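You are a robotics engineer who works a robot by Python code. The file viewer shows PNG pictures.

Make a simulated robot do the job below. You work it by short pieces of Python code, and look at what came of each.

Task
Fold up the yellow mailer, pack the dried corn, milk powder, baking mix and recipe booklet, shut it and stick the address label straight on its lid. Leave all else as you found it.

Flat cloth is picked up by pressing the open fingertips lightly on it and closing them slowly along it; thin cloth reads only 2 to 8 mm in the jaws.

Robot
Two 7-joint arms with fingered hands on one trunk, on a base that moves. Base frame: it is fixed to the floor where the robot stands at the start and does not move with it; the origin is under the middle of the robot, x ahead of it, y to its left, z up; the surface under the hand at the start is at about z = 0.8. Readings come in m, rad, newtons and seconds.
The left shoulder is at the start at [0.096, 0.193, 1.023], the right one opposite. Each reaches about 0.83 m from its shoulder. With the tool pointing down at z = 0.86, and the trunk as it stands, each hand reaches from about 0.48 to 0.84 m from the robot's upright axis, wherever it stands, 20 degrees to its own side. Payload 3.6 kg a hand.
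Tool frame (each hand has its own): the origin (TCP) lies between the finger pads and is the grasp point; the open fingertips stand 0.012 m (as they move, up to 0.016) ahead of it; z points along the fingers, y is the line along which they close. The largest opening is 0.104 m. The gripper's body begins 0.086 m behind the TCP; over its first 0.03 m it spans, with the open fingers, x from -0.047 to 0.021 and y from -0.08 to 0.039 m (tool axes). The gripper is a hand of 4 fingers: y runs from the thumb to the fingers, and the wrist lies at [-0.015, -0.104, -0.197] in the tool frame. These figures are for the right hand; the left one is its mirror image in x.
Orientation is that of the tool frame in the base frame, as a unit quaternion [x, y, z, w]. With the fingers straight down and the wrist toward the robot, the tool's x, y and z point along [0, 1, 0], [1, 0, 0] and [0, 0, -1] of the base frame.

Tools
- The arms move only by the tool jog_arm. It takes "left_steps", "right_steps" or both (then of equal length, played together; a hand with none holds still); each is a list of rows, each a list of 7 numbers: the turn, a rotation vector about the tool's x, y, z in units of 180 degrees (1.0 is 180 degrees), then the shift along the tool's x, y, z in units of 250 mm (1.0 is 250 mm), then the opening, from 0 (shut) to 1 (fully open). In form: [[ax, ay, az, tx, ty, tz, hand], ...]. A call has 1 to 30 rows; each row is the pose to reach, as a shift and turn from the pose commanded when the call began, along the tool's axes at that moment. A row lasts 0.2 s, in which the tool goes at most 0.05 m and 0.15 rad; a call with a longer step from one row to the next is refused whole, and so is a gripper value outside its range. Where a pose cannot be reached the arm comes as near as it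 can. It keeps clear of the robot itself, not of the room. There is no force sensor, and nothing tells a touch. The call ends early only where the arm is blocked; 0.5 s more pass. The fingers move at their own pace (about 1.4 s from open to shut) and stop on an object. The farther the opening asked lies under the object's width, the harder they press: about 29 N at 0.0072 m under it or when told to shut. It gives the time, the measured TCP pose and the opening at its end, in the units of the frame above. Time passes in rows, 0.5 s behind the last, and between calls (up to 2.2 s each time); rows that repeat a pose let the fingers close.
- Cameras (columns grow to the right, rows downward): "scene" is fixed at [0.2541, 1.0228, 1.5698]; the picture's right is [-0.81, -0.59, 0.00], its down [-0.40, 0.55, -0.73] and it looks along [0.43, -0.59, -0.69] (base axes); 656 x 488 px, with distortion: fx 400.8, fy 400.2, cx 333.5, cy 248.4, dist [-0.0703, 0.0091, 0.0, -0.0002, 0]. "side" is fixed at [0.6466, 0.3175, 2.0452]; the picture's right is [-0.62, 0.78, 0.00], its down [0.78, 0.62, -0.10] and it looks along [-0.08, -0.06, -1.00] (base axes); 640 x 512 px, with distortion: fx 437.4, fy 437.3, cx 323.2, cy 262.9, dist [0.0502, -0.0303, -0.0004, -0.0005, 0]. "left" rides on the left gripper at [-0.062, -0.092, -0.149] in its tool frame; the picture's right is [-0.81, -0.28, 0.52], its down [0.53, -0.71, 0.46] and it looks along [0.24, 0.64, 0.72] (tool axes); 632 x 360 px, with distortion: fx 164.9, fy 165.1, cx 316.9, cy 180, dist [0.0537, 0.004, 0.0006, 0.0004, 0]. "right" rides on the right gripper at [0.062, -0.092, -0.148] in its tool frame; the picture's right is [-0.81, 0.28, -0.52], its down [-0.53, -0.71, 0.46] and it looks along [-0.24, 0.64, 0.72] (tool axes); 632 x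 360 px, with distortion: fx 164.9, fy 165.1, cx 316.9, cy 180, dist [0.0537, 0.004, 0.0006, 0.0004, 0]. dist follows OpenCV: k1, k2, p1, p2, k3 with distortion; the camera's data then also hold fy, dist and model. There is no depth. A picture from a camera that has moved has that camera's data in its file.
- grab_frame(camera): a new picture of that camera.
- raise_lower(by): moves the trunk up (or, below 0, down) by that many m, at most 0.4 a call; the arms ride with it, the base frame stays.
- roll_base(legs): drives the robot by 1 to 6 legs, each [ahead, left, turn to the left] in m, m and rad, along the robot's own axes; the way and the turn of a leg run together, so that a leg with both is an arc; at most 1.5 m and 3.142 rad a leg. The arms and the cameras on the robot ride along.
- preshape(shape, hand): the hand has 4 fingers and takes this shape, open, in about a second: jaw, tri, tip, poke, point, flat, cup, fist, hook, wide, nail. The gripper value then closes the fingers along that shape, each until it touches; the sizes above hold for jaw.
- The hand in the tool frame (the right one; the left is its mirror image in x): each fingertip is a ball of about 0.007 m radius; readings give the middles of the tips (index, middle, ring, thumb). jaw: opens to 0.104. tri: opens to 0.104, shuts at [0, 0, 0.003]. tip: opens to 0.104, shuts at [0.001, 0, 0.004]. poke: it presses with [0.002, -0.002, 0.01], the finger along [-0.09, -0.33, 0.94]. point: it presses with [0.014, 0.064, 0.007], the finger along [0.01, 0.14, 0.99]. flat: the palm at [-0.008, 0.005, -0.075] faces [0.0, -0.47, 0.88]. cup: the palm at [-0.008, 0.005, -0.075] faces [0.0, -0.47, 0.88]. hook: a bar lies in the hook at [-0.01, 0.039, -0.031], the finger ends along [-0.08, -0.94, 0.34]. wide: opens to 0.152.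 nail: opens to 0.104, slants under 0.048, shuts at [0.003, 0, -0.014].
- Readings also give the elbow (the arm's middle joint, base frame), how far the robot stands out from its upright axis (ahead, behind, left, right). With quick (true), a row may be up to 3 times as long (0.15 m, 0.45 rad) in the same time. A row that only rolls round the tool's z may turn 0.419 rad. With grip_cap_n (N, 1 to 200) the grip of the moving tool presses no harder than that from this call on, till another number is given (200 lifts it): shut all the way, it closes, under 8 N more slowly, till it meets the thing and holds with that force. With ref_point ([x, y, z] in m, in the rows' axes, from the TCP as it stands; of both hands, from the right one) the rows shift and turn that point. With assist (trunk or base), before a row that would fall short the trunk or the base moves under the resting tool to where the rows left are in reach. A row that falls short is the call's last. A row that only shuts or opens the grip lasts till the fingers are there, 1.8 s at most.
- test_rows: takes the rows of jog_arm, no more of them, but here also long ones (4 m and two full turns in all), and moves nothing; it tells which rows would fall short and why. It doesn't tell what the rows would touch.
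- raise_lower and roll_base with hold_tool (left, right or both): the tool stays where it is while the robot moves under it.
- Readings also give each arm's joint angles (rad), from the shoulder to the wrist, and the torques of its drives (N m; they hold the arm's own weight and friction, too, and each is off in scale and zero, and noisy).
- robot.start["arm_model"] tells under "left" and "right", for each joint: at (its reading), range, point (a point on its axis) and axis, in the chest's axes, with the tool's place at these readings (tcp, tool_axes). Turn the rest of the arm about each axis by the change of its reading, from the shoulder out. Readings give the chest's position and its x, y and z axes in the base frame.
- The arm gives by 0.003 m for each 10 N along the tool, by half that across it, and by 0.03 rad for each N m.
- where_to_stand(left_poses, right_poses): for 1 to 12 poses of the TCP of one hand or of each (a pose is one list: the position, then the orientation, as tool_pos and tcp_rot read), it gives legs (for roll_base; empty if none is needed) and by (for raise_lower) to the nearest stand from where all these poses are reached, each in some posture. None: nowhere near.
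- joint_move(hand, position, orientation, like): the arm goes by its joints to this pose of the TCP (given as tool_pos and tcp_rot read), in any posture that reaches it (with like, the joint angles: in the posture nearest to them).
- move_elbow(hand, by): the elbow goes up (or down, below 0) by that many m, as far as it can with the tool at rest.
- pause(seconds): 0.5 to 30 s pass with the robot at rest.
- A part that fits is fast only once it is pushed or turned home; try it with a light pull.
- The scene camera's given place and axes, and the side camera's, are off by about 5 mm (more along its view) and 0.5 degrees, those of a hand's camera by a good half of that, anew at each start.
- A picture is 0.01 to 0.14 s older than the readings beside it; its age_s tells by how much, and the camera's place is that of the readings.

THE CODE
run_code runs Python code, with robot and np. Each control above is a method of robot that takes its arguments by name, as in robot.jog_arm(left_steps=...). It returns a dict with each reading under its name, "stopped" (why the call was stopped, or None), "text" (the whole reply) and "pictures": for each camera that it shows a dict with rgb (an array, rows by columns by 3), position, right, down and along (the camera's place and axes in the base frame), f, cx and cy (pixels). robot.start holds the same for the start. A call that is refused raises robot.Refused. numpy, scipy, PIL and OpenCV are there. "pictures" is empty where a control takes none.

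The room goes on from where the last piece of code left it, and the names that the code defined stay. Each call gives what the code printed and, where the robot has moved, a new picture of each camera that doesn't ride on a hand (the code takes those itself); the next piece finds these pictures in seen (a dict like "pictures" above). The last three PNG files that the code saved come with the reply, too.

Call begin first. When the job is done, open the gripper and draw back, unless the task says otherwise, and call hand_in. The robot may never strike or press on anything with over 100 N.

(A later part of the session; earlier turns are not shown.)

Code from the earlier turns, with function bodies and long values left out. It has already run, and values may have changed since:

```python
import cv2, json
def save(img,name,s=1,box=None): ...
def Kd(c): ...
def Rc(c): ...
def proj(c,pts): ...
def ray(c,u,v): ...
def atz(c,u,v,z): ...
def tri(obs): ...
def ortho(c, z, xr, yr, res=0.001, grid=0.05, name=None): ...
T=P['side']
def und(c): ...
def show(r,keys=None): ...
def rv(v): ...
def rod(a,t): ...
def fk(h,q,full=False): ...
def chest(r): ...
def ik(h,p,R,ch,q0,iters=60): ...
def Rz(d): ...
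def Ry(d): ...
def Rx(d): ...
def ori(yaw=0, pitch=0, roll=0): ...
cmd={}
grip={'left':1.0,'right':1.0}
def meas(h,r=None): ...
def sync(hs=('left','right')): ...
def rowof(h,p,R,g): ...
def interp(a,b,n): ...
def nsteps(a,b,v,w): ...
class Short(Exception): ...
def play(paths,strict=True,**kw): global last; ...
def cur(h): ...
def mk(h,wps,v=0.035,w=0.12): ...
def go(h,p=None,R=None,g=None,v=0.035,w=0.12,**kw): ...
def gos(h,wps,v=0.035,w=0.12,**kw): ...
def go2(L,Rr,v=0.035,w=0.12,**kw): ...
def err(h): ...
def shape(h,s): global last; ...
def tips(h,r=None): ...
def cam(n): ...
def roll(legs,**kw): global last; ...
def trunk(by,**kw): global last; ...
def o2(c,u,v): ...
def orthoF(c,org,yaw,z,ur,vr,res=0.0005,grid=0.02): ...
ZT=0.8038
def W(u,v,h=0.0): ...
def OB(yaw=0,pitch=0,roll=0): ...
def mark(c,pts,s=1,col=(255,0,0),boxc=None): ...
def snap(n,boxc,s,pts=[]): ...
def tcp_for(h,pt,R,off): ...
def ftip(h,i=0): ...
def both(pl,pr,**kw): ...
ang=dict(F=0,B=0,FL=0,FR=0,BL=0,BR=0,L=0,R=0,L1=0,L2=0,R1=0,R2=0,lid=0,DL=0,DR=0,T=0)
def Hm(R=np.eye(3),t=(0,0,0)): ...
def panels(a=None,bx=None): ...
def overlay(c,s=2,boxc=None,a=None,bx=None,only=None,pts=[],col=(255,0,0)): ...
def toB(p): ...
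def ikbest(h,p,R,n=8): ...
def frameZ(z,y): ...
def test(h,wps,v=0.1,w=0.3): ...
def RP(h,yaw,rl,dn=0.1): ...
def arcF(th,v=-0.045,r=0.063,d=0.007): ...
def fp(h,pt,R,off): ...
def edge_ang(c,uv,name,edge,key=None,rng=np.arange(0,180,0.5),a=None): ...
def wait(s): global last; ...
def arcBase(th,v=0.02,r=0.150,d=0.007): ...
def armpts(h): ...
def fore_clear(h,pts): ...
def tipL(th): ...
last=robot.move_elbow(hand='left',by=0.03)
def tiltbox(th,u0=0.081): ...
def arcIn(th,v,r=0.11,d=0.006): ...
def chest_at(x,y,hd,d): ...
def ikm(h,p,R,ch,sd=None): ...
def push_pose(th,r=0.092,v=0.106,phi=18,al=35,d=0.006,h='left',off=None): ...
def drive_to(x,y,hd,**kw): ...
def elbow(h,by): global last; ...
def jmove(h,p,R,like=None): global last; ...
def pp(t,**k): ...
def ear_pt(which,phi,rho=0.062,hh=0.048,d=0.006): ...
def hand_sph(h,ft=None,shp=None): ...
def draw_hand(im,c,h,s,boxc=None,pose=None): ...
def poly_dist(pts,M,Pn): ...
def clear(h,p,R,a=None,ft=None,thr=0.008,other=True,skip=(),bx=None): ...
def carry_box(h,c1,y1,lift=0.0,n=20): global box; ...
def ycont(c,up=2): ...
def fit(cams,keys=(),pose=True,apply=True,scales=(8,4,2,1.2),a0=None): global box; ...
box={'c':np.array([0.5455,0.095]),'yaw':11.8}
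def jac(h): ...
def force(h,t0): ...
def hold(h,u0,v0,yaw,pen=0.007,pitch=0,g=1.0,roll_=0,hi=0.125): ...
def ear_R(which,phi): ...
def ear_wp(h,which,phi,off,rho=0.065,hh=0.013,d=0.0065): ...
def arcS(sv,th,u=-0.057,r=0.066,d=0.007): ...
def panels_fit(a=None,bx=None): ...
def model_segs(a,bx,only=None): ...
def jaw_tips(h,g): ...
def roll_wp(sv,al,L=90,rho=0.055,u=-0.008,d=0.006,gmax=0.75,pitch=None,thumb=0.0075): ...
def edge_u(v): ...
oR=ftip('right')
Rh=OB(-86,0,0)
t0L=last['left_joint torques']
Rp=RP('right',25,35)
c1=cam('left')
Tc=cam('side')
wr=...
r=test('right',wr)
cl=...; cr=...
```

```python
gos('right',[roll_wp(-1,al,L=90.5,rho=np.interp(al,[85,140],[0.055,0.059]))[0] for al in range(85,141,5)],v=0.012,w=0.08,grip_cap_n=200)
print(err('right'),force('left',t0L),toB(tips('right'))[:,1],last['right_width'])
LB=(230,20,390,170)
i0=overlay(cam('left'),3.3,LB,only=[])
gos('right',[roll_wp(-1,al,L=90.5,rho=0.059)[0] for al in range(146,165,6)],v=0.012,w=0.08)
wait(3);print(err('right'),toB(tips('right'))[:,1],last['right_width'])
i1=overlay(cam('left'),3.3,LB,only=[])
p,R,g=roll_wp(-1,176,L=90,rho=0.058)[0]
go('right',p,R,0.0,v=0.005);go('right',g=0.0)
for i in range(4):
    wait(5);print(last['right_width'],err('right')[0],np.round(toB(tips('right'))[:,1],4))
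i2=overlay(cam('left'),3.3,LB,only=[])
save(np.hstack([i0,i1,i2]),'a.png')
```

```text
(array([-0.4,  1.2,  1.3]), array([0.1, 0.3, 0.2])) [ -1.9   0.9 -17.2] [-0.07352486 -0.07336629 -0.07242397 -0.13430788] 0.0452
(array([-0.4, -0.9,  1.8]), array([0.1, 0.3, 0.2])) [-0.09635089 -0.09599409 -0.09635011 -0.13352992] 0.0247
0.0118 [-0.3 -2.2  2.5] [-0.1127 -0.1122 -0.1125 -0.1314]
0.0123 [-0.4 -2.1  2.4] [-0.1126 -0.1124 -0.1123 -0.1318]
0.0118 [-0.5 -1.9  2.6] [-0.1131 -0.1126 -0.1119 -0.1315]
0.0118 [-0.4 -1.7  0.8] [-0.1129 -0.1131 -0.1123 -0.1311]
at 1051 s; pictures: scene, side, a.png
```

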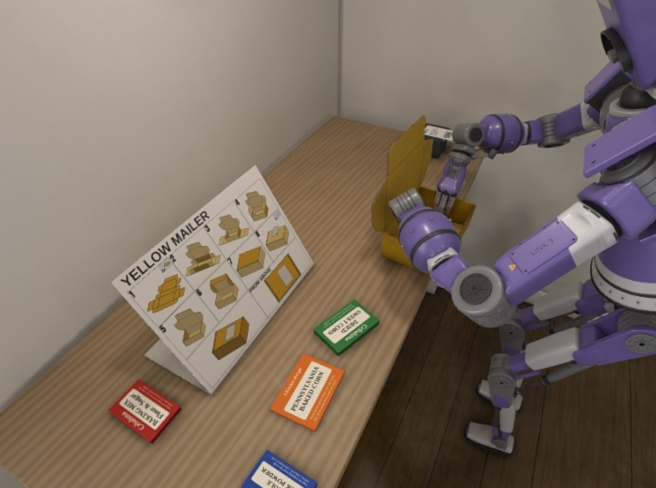

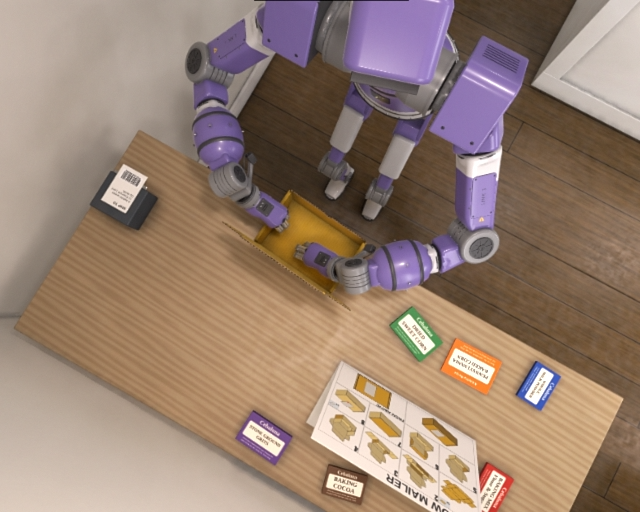

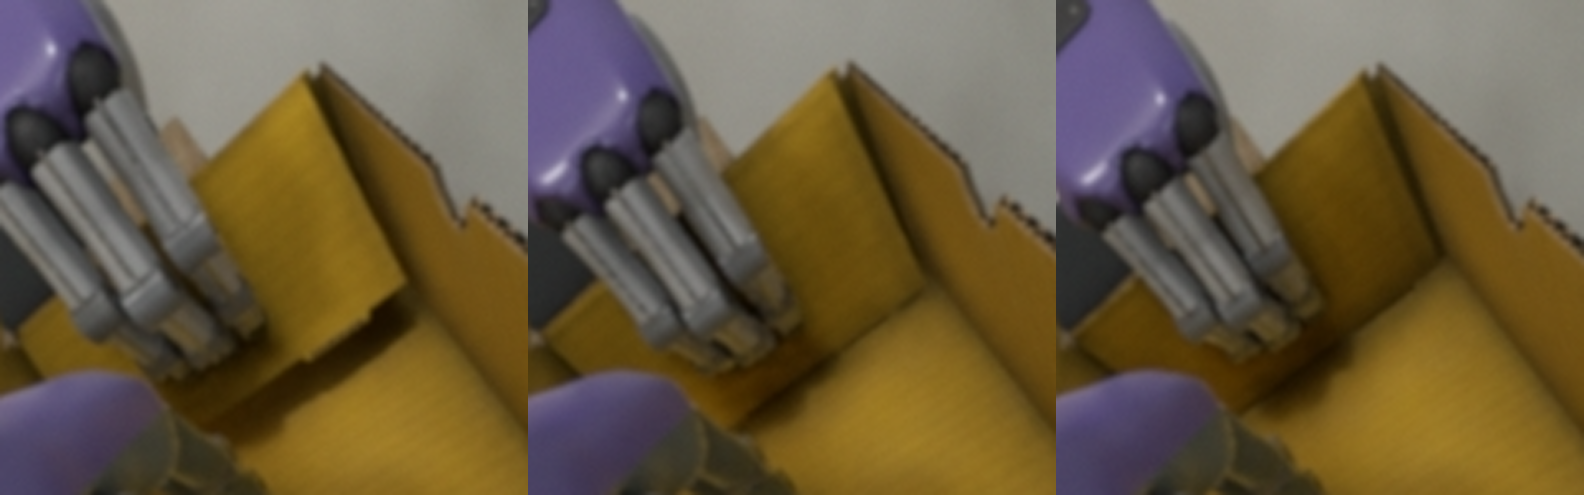

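```python
go('right',g=0.4);go('right',g=0.4)
go('right',cmd['right'][0]+[0,0,0.11],v=0.02)
go('left',cmd['left'][0]+[0,0,0.02],v=0.006);go('left',W(0.0,0.02,0.03),g=0.6,v=0.01);go('left',W(-0.005,0.02,0.14),v=0.02)
go2((W(-0.02,0.16,0.16),OB(-50)),(W(-0.02,-0.17,0.16),OB(50)));sync()
cr=cam('right');cl=cam('left');Tc=cam('side');ang.update(R=90,R1=90,R2=90,FR=90,BR=90,L=90,F=89,B=86,lid=0)
fit([cl,cr,Tc],['B','lid','F'])
save(np.vstack([overlay(cl,1.7,only=[]),overlay(cr,1.7,only=[])]),'a.png')
```

```text
fit c [0.5325 0.1789] yaw 3.81 d(u,v)mm [ 1.7 -0.8] {'B': 79.2, 'lid': 10.8, 'F': 89.3} n [406, 409, 199] rms 0.66
at 1060 s; pictures: scene, side, a.png
```

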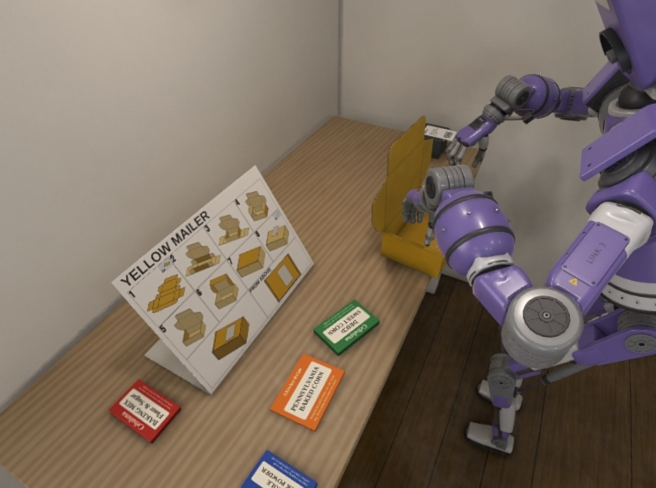

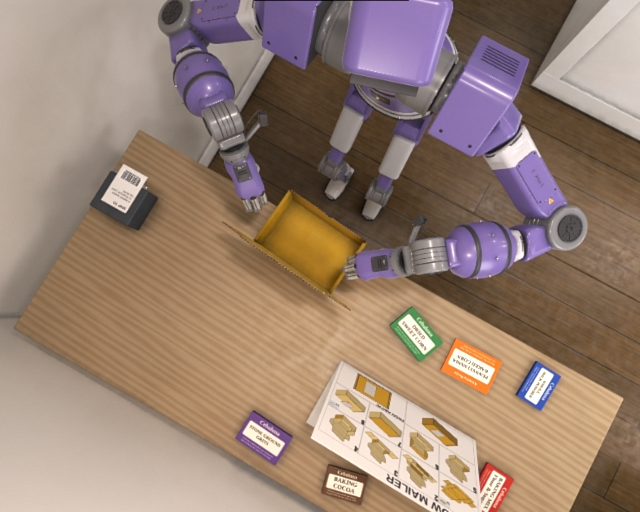

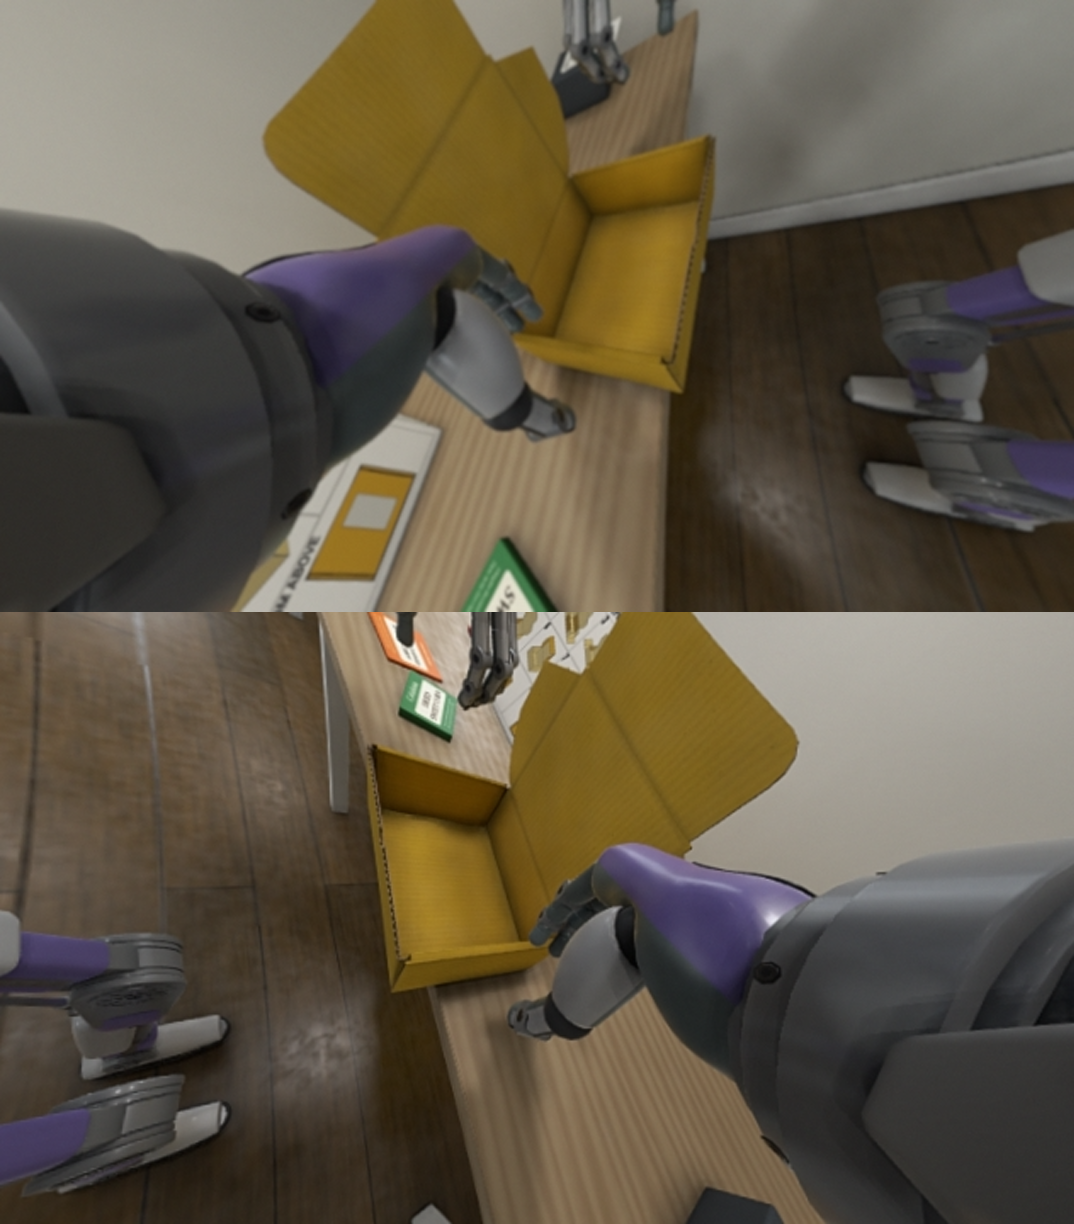

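```python
ang.update(B=87,lid=-1)
go2((W(-0.012,0.121,0.13),OB(-90),0.4),(W(-0.012,-0.121,0.13),OB(90),0.4))
go2((W(-0.012,0.121,0.052),),(W(-0.012,-0.121,0.052),),v=0.02)
go2((None,None,0.0),(None,None,0.0),grip_cap_n=10);print(last['left_width'],last['right_width'],toB(tips('left'))[:,1],toB(tips('right'))[:,1])
def carry2(c1,y1,n=20):
    global box
    rel={h:(toB(cmd[h][0]),Rz(-box['yaw'])@cmd[h][1]) for h in cmd};c0=box['c'].copy();y0=box['yaw'];paths={h:[] for h in cmd}
    for t in np.linspace(0,1,n+1)[1:]:
        box={'c':c0+(np.array(c1)-c0)*t,'yaw':y0+(y1-y0)*t}
        for h in cmd: paths[h].append((W(*rel[h][0]),Rz(box['yaw'])@rel[h][1],grip[h]))
    play(paths)
carry2((0.597,0.18),8.5,n=14)
go2((None,None,0.4),(None,None,0.4),grip_cap_n=200);go2((None,None,0.4),(None,None,0.4))
go2((cmd['left'][0]+[0,0,0.09],),(cmd['right'][0]+[0,0,0.09],),v=0.02)
go2((W(-0.06,0.22,0.16),OB(-30),1.0),(W(-0.08,-0.17,0.17),OB(45),1.0));sync()
cr=cam('right');cl=cam('left');Tc=cam('side')
fit([cl,cr,Tc],['B','lid','F'])
save(np.vstack([overlay(cl,1.5,only=['B','F','L','R','lid','T']),overlay(cr,1.5,only=['B','F','L','R','lid','T'])]),'a.png')
```

```text
0.0051 0.0037 [0.11230638 0.11253019 0.11245776 0.13298109] [-0.11474878 -0.11492896 -0.11528476 -0.13526778]
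fit c [0.6005 0.1795] yaw 8.96 d(u,v)mm [ 3.4 -1. ] {'B': 85.3, 'lid': 2.8, 'F': 86.1} n [374, 352, 249] rms 0.57
at 1075 s; pictures: scene, side, a.png
```

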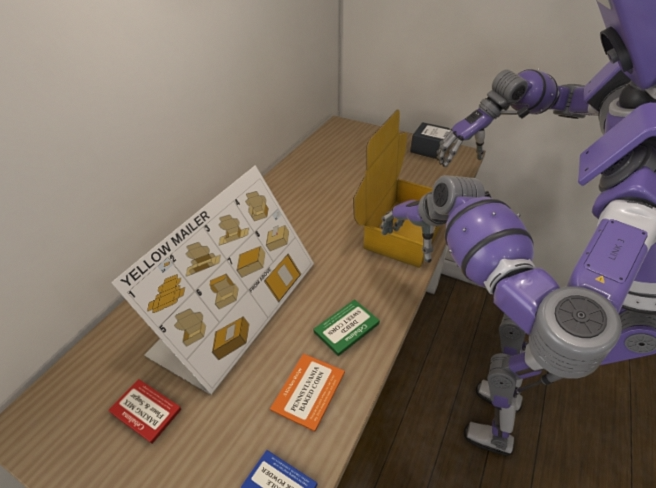

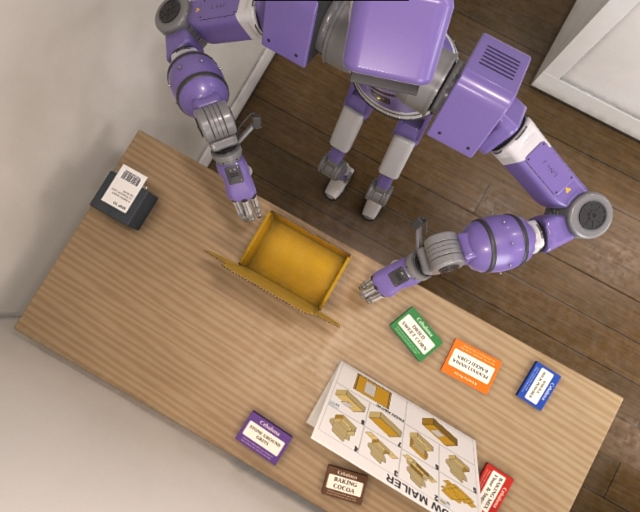

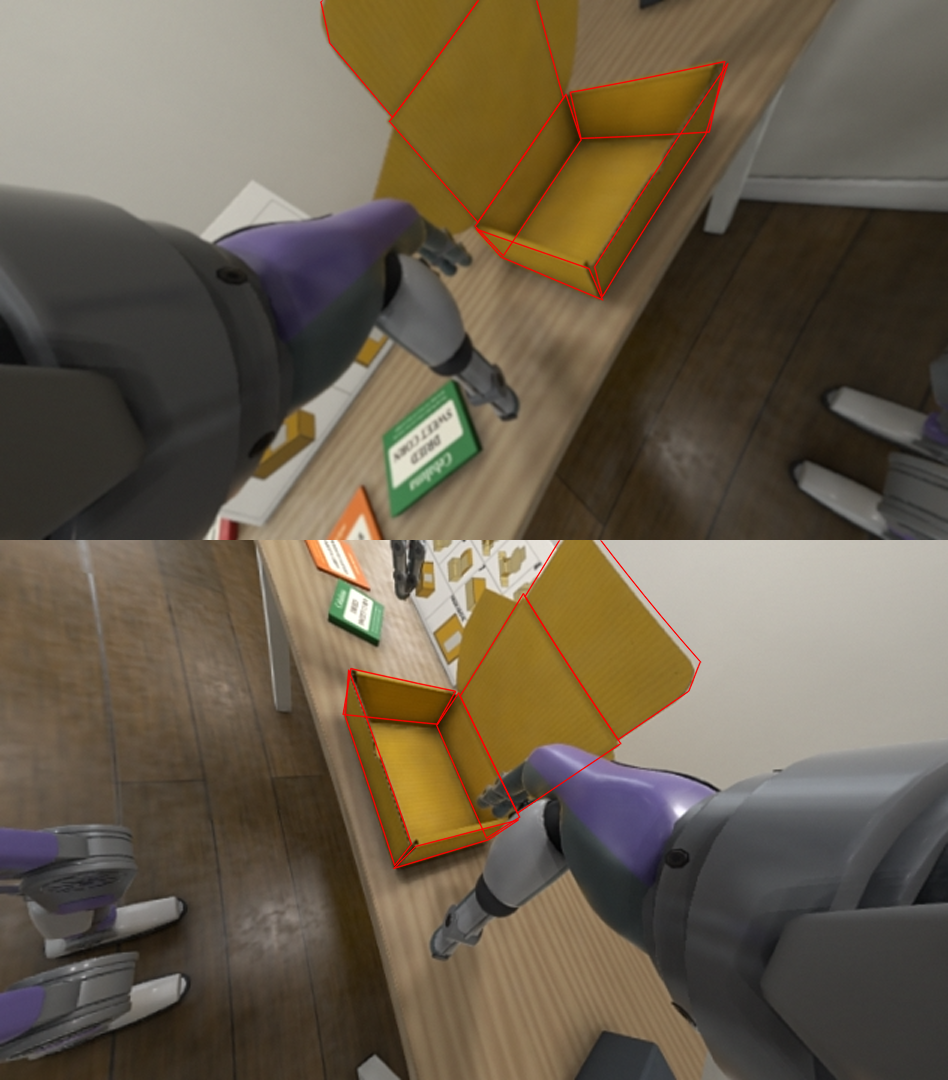

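```python
E0=np.array([0.4947,0.1044,ZT])
def TW(a,b,h=0): return E0+Rz(8.5)@np.array([a,b,h])
def toT(p): return (np.array(p)-E0)@Rz(8.5)
def OT(yaw=0,pitch=0,roll=0): return ori(8.5+yaw,pitch,roll)
def stand(a,b,hd=0,**kw):
    p=TW(a,b);return drive_to(p[0],p[1],8.5+hd,**kw)
print(toT(np.r_[box['c'],ZT]),toT(np.r_[last['robot x, y, heading'][:2],0]))
stand(-0.40,0.40)
print(toT(cmd['left'][0]),toT(cmd['right'][0]))
go2((TW(0.05,0.72,0.12),OT(-25)),(TW(0.04,0.30,0.13),OT(25)));sync()
cl=cam('left');cr=cam('right')
save(cl['rgb'],'a.png',4,(300,40,632,290));save(cr['rgb'],'b.png',4,(20,0,352,250))
```

```text
[0.1157511 0.0586698 0.       ] [-0.36166376  0.0548599  -0.8038    ]
base [0.0394, 0.44, 0.155] None
[0.01204649 0.62387211 0.1602    ] [-0.00831893  0.23389879  0.1721    ]
at 1080 s; pictures: scene, side, a.png, b.png
```

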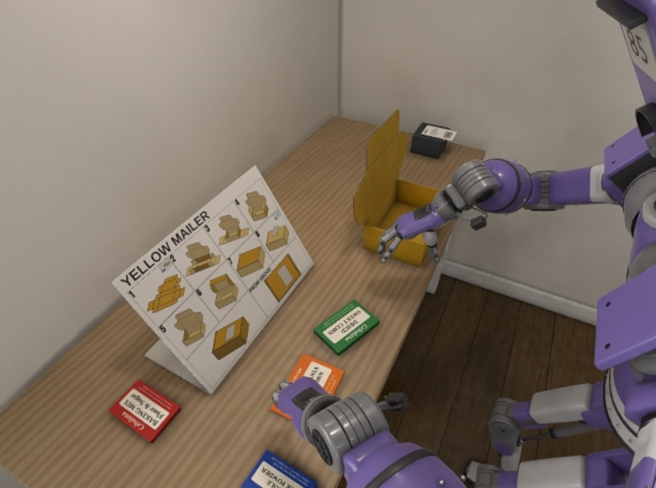

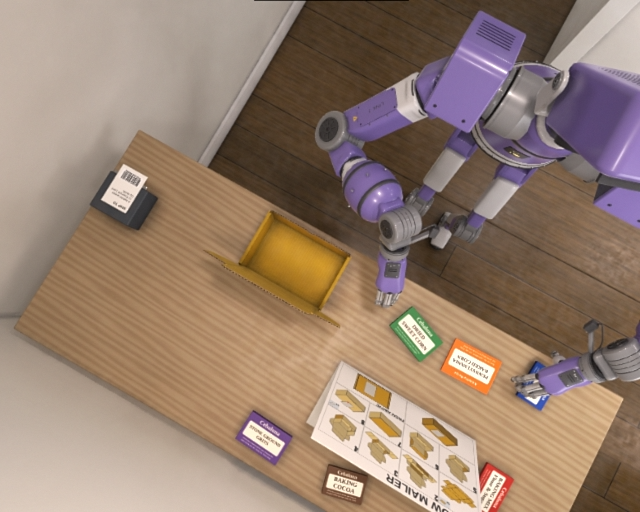

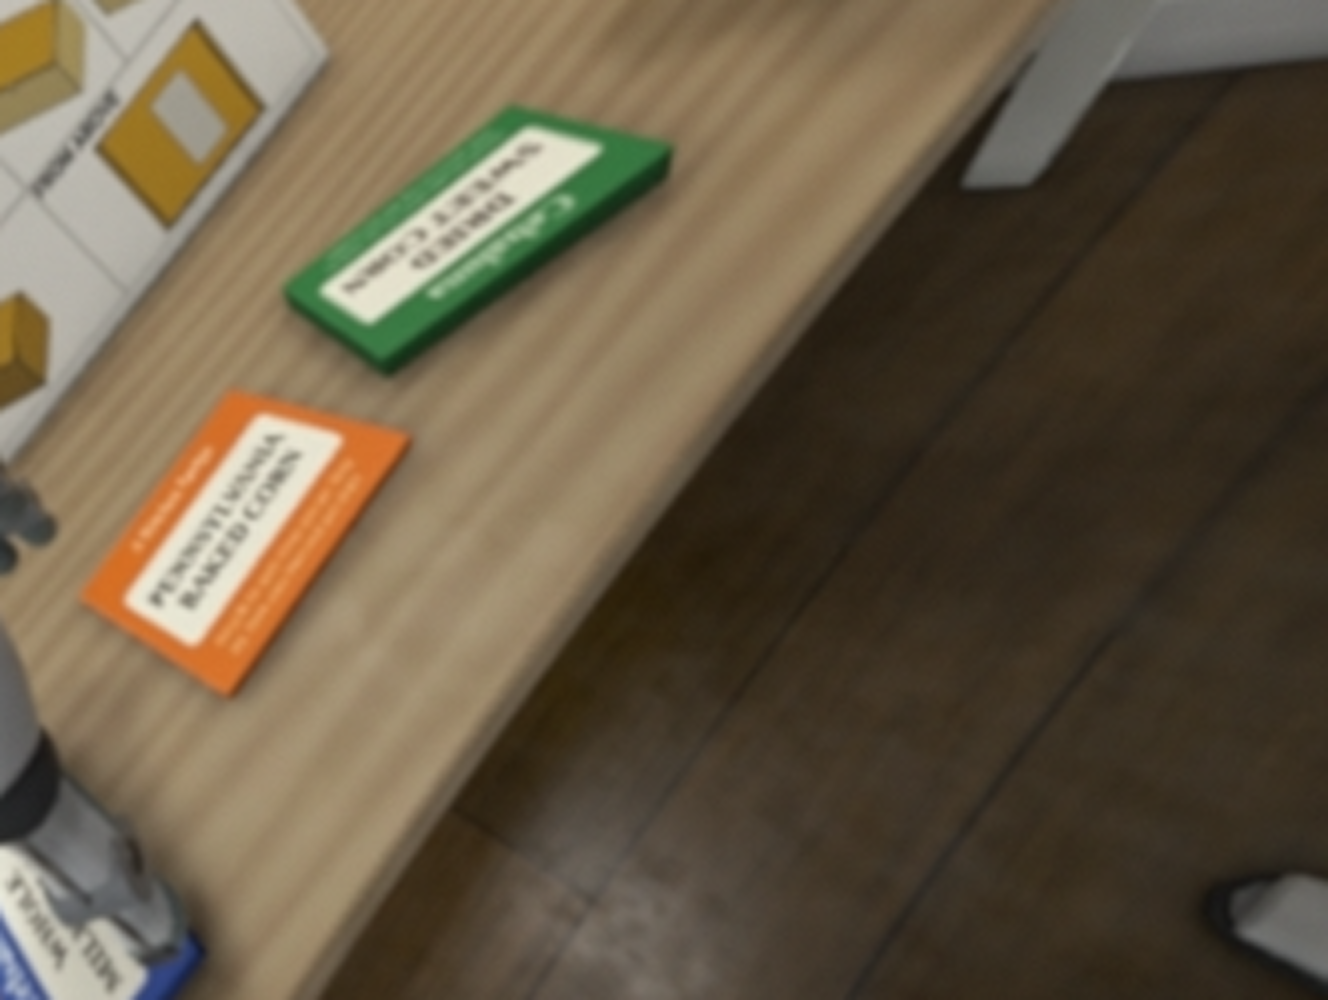

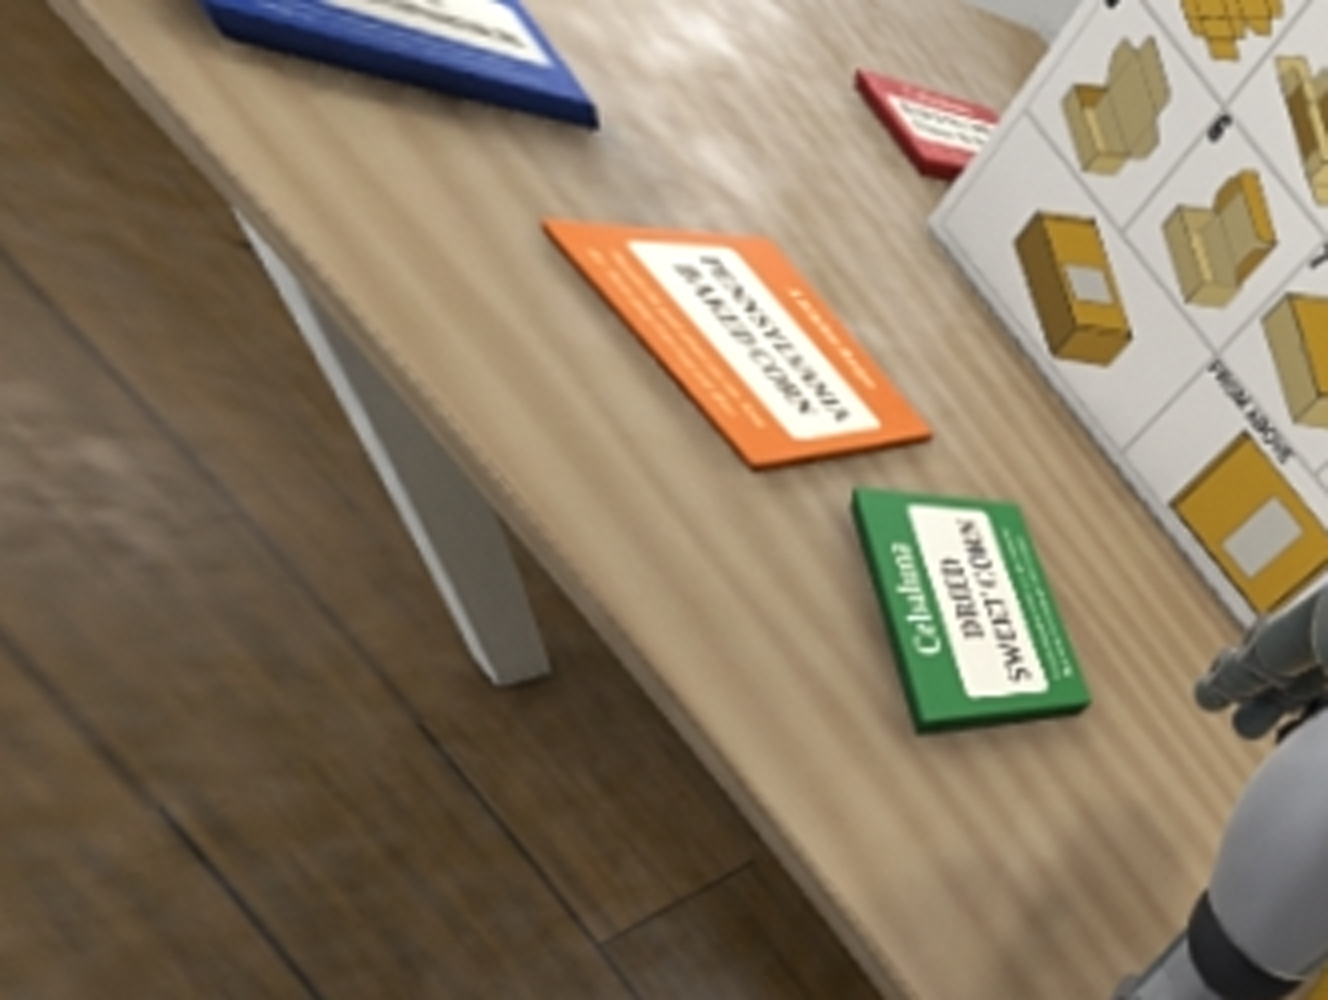

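```python
def oL4(u,v): return (cl,300+(u+0.5)/4-0.5,40+(v+0.5)/4-0.5)
def oR4(u,v): return (cr,20+(u+0.5)/4-0.5,0+(v+0.5)/4-0.5)
def rect(name,prs):
    Pp=[]
    for a,b in prs:
        p,e=tri([a,b]);Pp.append(p);print(name,np.round(toT(p),4),e)
    return rect2(np.array(Pp))
def rect2(Pp):
    c=Pp.mean(0);e1=(Pp[1]-Pp[0]+Pp[2]-Pp[3])/2;e2=(Pp[3]-Pp[0]+Pp[2]-Pp[1])/2
    print('centre',np.round(toT(c),4),'len',round(np.linalg.norm(e1[:2]),4),round(np.linalg.norm(e2[:2]),4),'yaws (table)',round(np.degrees(np.arctan2(e1[1],e1[0]))-8.5,1),round(np.degrees(np.arctan2(e2[1],e2[0]))-8.5,1));return Pp
cornP=rect('corn',[(oL4(674,148),oR4(917,722)),(oL4(514,104),oR4(1091,702)),(oL4(285,291),oR4(1019,502)),(oL4(384,362),oR4(855,489))])
bookP=rect('book',[(oL4(410,434),oR4(755,464)),(oL4(235,389),oR4(932,434)),(oL4(82,597),oR4(773,236)),(oL4(230,693),oR4(543,218))])
print('corn bottom',np.round(toT(tri([oL4(668,174),oR4(921,735)])[0]),4))
print('cabinet foot',[np.round(toT(atz(T,u,v,0.0)),3) for u,v in [(533,85),(576,0),(640,140)]], last['stands out'])
Tc=cam('side');save(np.hstack([overlay(T,3,(440,0,640,200),only=[]),overlay(Tc,3,(440,0,640,200),only=[])]),'a.png')
```

```text
corn [0.0578 0.4041 0.015 ] [array([1.6, 0.5]), array([ 1.2, -0.8])]
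corn [0.1355 0.3738 0.0159] [array([0.4, 0.3]), array([ 0.4, -0.3])]
corn [0.1816 0.4935 0.015 ] [array([-0.3, -0.2]), array([-0.3,  0.2])]
corn [0.1044 0.5222 0.0137] [array([0.4, 0.2]), array([ 0.3, -0.2])]
centre [0.1198 0.4484 0.0149] len 0.0829 0.1276 yaws (table) -20.9 68.7
book [0.0757 0.5492 0.0069] [array([0.6, 0.4]), array([ 0.6, -0.3])]
book [0.1708 0.5528 0.0075] [array([0.4, 0.3]), array([ 0.3, -0.3])]
book [0.1679 0.6908 0.007 ] [array([-0.2, -0.2]), array([-0.2,  0.1])]
book [0.0698 0.6861 0.007 ] [array([0.2, 0.1]), array([ 0.2, -0.1])]
centre [0.121  0.6197 0.0071] len 0.0967 0.1375 yaws (table) 2.5 91.8
corn bottom [0.0603 0.402  0.002 ]
cabinet foot [array([-1.244,  0.535, -0.804]), array([-1.729,  0.515, -0.804]), array([-1.25 ,  1.098, -0.804])] [0.53, 0.26, 0.567, 0.459]
at 1080 s; pictures: a.png
```

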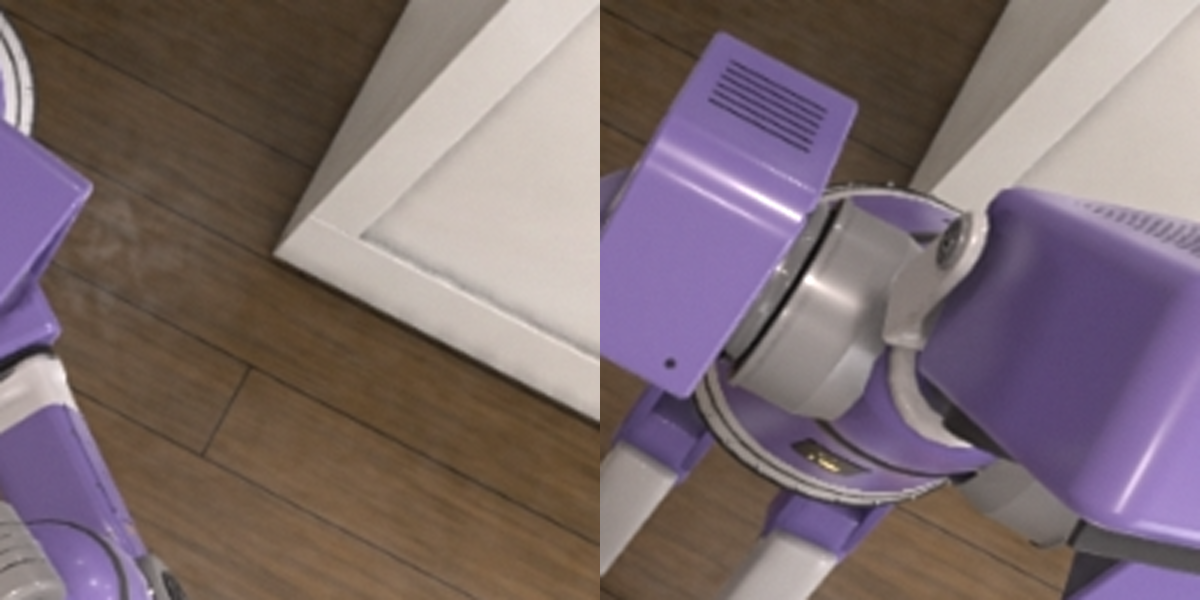

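```python
go('right',TW(-0.04,0.17,0.19),OT(45))
def over(h,a,b,hh,yaw,xo=0.004):
    R=OT(yaw);s=1 if h=='left' else -1
    return TW(a,b,hh)-R@np.array([s*xo,0,0]),R
p,R=over('left',0.1198,0.4484,0.05,-21)
gos('left',[(p+[0,0,0.07],R),(p,R)]);sync(['left']);go('left',p,R)
cl=cam('left');print(err('left'))
def outline(im,c,Pp,s,boxc=None,col=(255,0,0)):
    off=np.array(boxc[:2]) if boxc else np.zeros(2)
    for i in range(len(Pp)):
        uv=proj(c,np.linspace(Pp[i],Pp[(i+1)%len(Pp)],8));q=((uv-off+0.5)*s-0.5)*8
        cv2.polylines(im,[np.round(q).astype(np.int32)],False,col,1,cv2.LINE_AA,3)
    return im
HB=(230,110,430,310)
tp=tips('left');foot=tp.copy();foot[:,2]=ZT+0.007
save(outline(overlay(cl,4,HB,only=[],pts=foot),cl,cornP-[0,0,0.002],4,HB),'a.png')
```

```text
(array([1.4, 0.2, 0. ]), array([ 0.1, -0.1, -0.1]))
at 1085 s; pictures: scene, side, a.png
```

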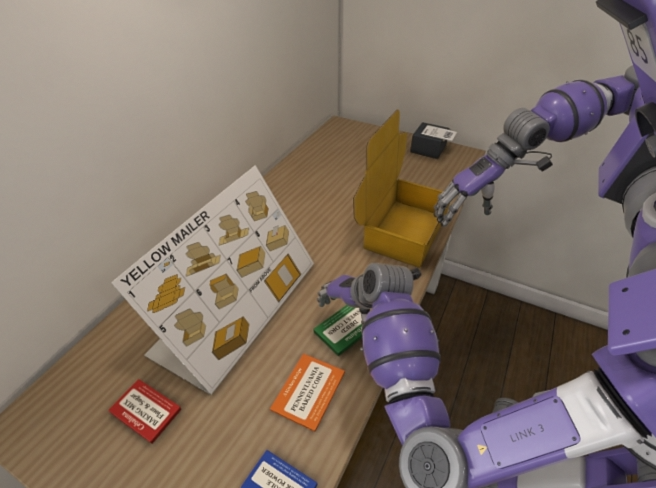

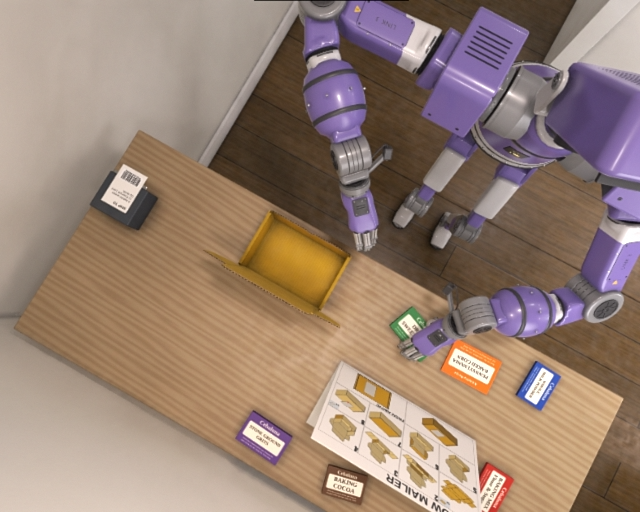

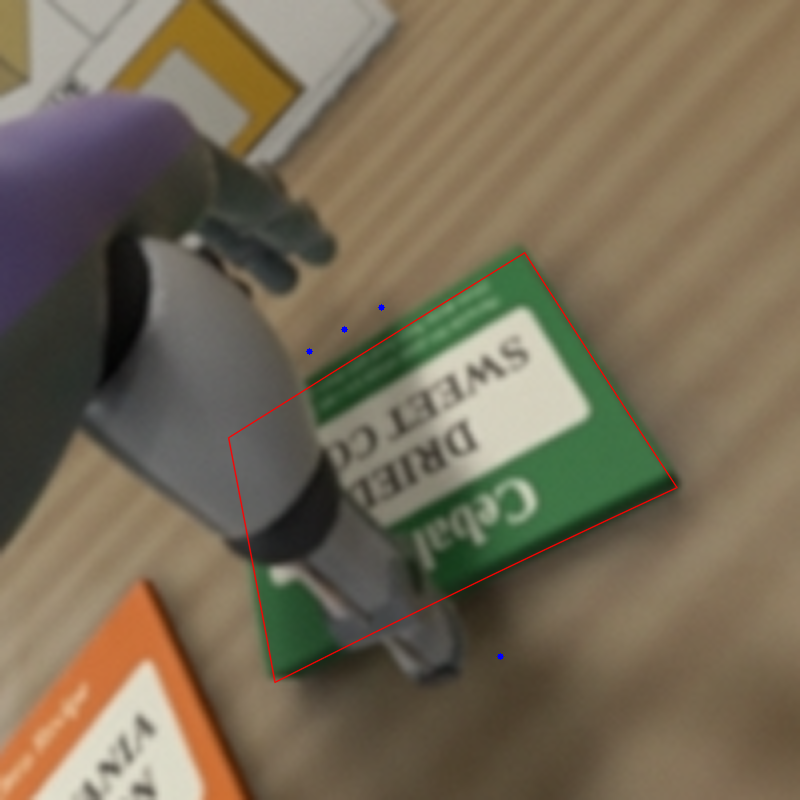

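```python
p=p+R@[0,0.001,0]
go('left',np.r_[p[:2],ZT+0.012],v=0.012);print(err('left'),toT(tips('left'))[:,2])
go('left',g=0.0,grip_cap_n=15);print(last['left_width'],last['left_fingertips']);t0=last['left_joint torques']
go('left',cmd['left'][0]+[0,0,0.03],v=0.008);print(last['left_width'])
go('left',TW(0.06,0.45,0.14),OT(-10),v=0.02)
cl=cam('left');print(last['left_width'])
stand(-0.39,-0.04)
print(toB(cmd['left'][0]),toT(cmd['right'][0]),last['left_width'])
c2=cam('left');cr=cam('right');Tc=cam('side')
save(np.hstack([overlay(cl,3,HB,only=[]),overlay(c2,3,HB,only=[])]),'a.png')
```

```text
(array([-0.1,  1.4, -1.8]), array([ 0.1, -0.1, -0. ])) [0.00716396 0.00589151 0.01081792 0.00842609]
0.0812 [[-0.0064, 0.0467, 0.0038], [0.011, 0.0469, 0.0036], [0.0285, 0.045, 0.0001], [0.0002, -0.0493, 0.0032]]
0.0801
0.0799
base [0.1187, 0.0026, 0.15] None
[-0.04539361 -0.05027714  0.1364    ] [-0.03395184 -0.27318227  0.1894    ] 0.0799
at 1095 s; pictures: scene, side, a.png
```

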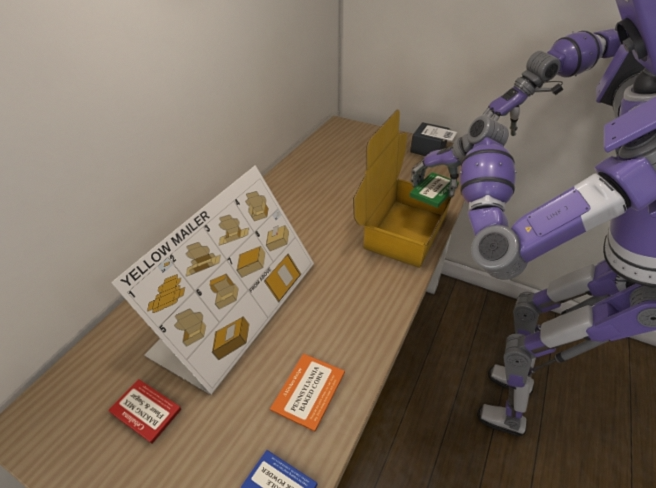

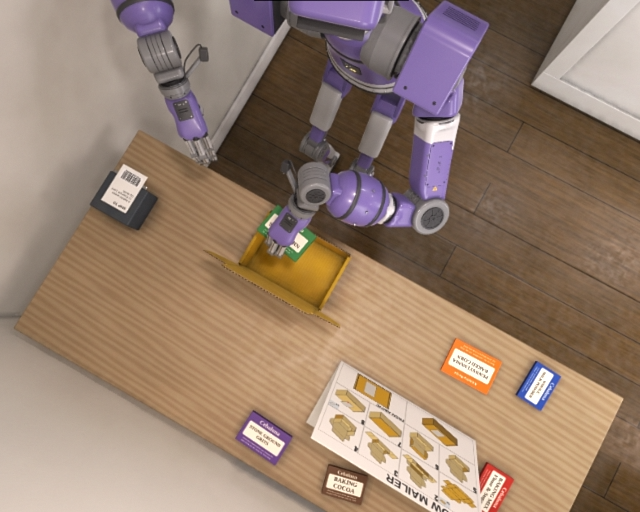

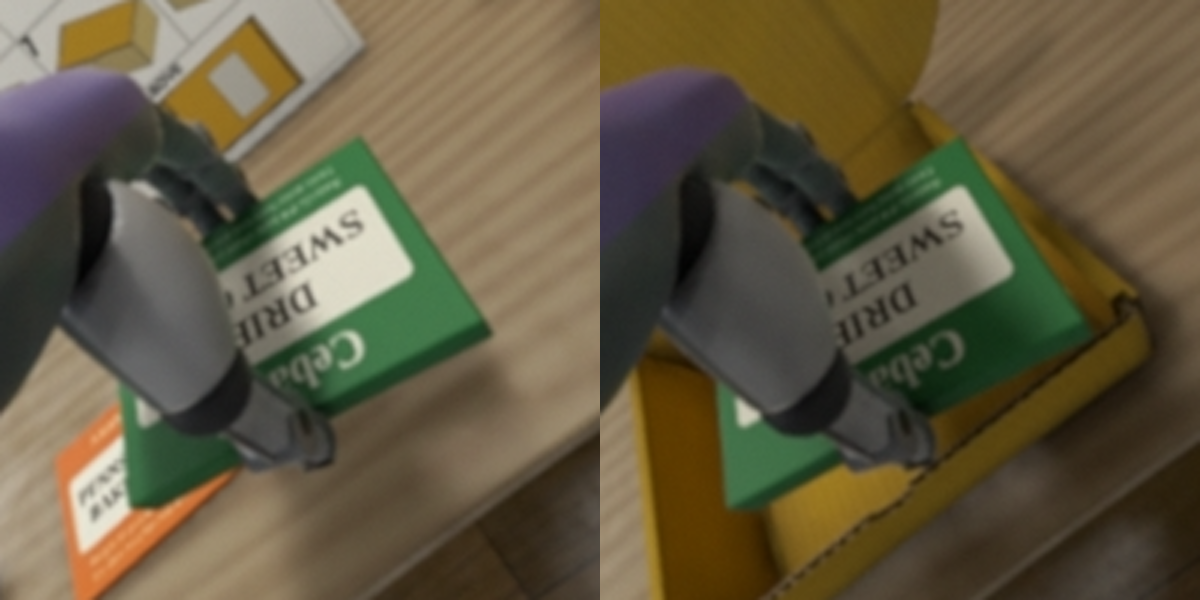

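```python
def place(hh,g_open,u=0.004,v=-0.004,yaw=0):
    go('left',W(u,v,0.135),OB(yaw),v=0.02);print(err('left'),clear('left',W(u,v,hh),OB(yaw),skip=('base',),ft=jaw_tips('left',g_open),thr=0.006))
    go('left',W(u,v,hh+0.015),v=0.02);t0=last['left_joint torques']
    go('left',W(u,v,hh),v=0.004);print(err('left'),force('left',t0),toB(tips('left'))[:,2])
    go('left',g=g_open,grip_cap_n=200);go('left',g=g_open);print(last['left_width'])
    go('left',W(u,v,hh+0.03),v=0.008)
    go('left',W(u-0.02,v,0.14),v=0.02)
place(0.0115,0.93)
cl=cam('left');Tc=cam('side');save(overlay(cl,3,(200,60,480,330),only=['base']),'a.png')
```

```text
(array([-1.7, -0.7,  1.9]), array([ 0.3, -0.1, -0.2])) ['table-tip0 3']
(array([-0.7, -0.5,  3.2]), array([ 0.3, -0.1, -0.2])) [ 1.9 -1.5 -2.1] [0.01101724 0.00970906 0.01350315 0.01154243]
0.0951
at 1104 s; pictures: scene, side, a.png
```

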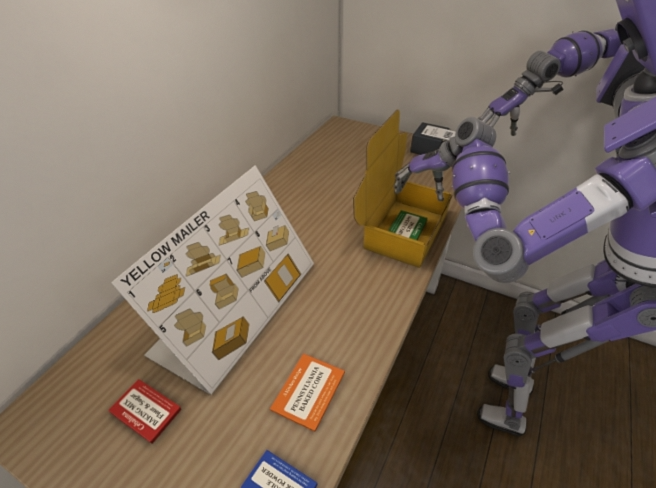

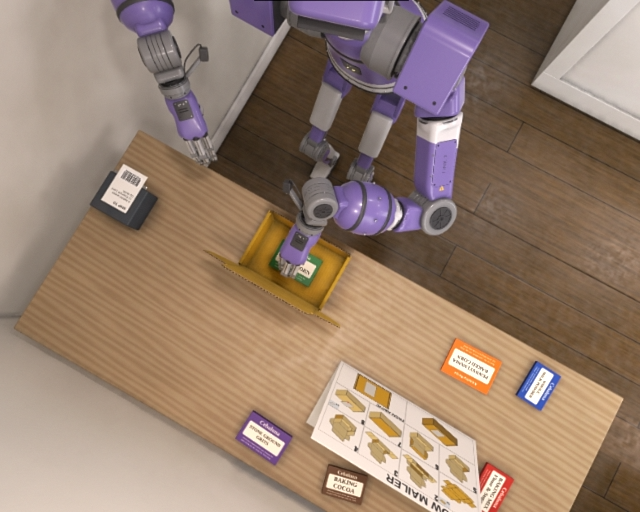

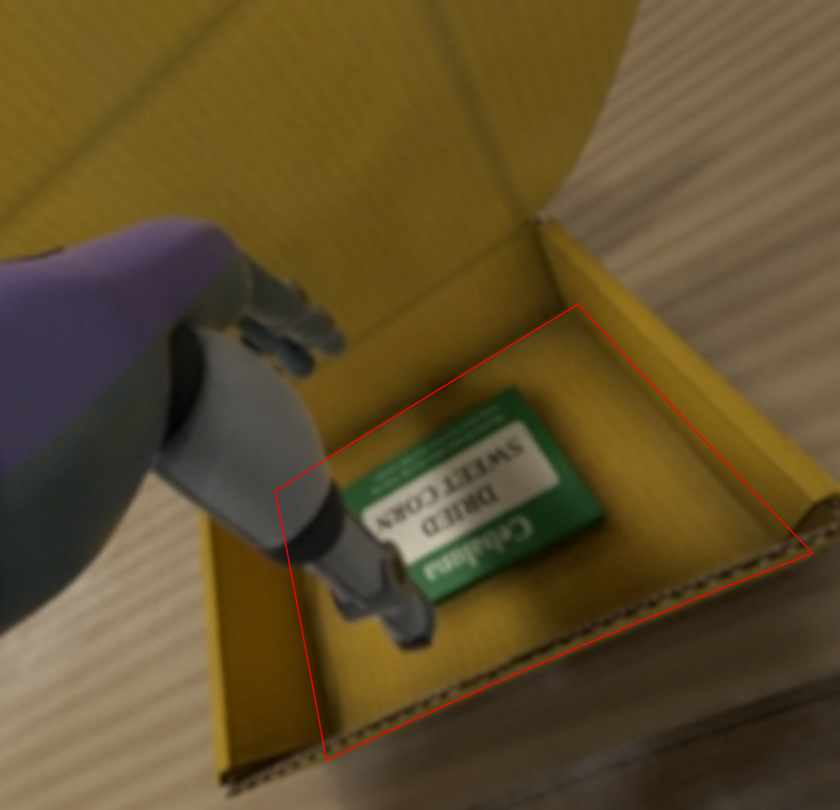

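```python
go('left',W(-0.07,0.10,0.15),OB(-30),1.0);sync()
stand(-0.38,0.66)
go2((TW(0.06,0.95,0.13),OT(-60)),(TW(0.04,0.62,0.14),OT(35)));sync()
cl=cam('left');cr=cam('right');Tc=cam('side')
save(np.vstack([overlay(cl,2,only=[]),overlay(cr,2,only=[])]),'a.png')
```

```text
base [0.0167, 0.7095, 0.157] None
at 1114 s; pictures: scene, side, a.png
```

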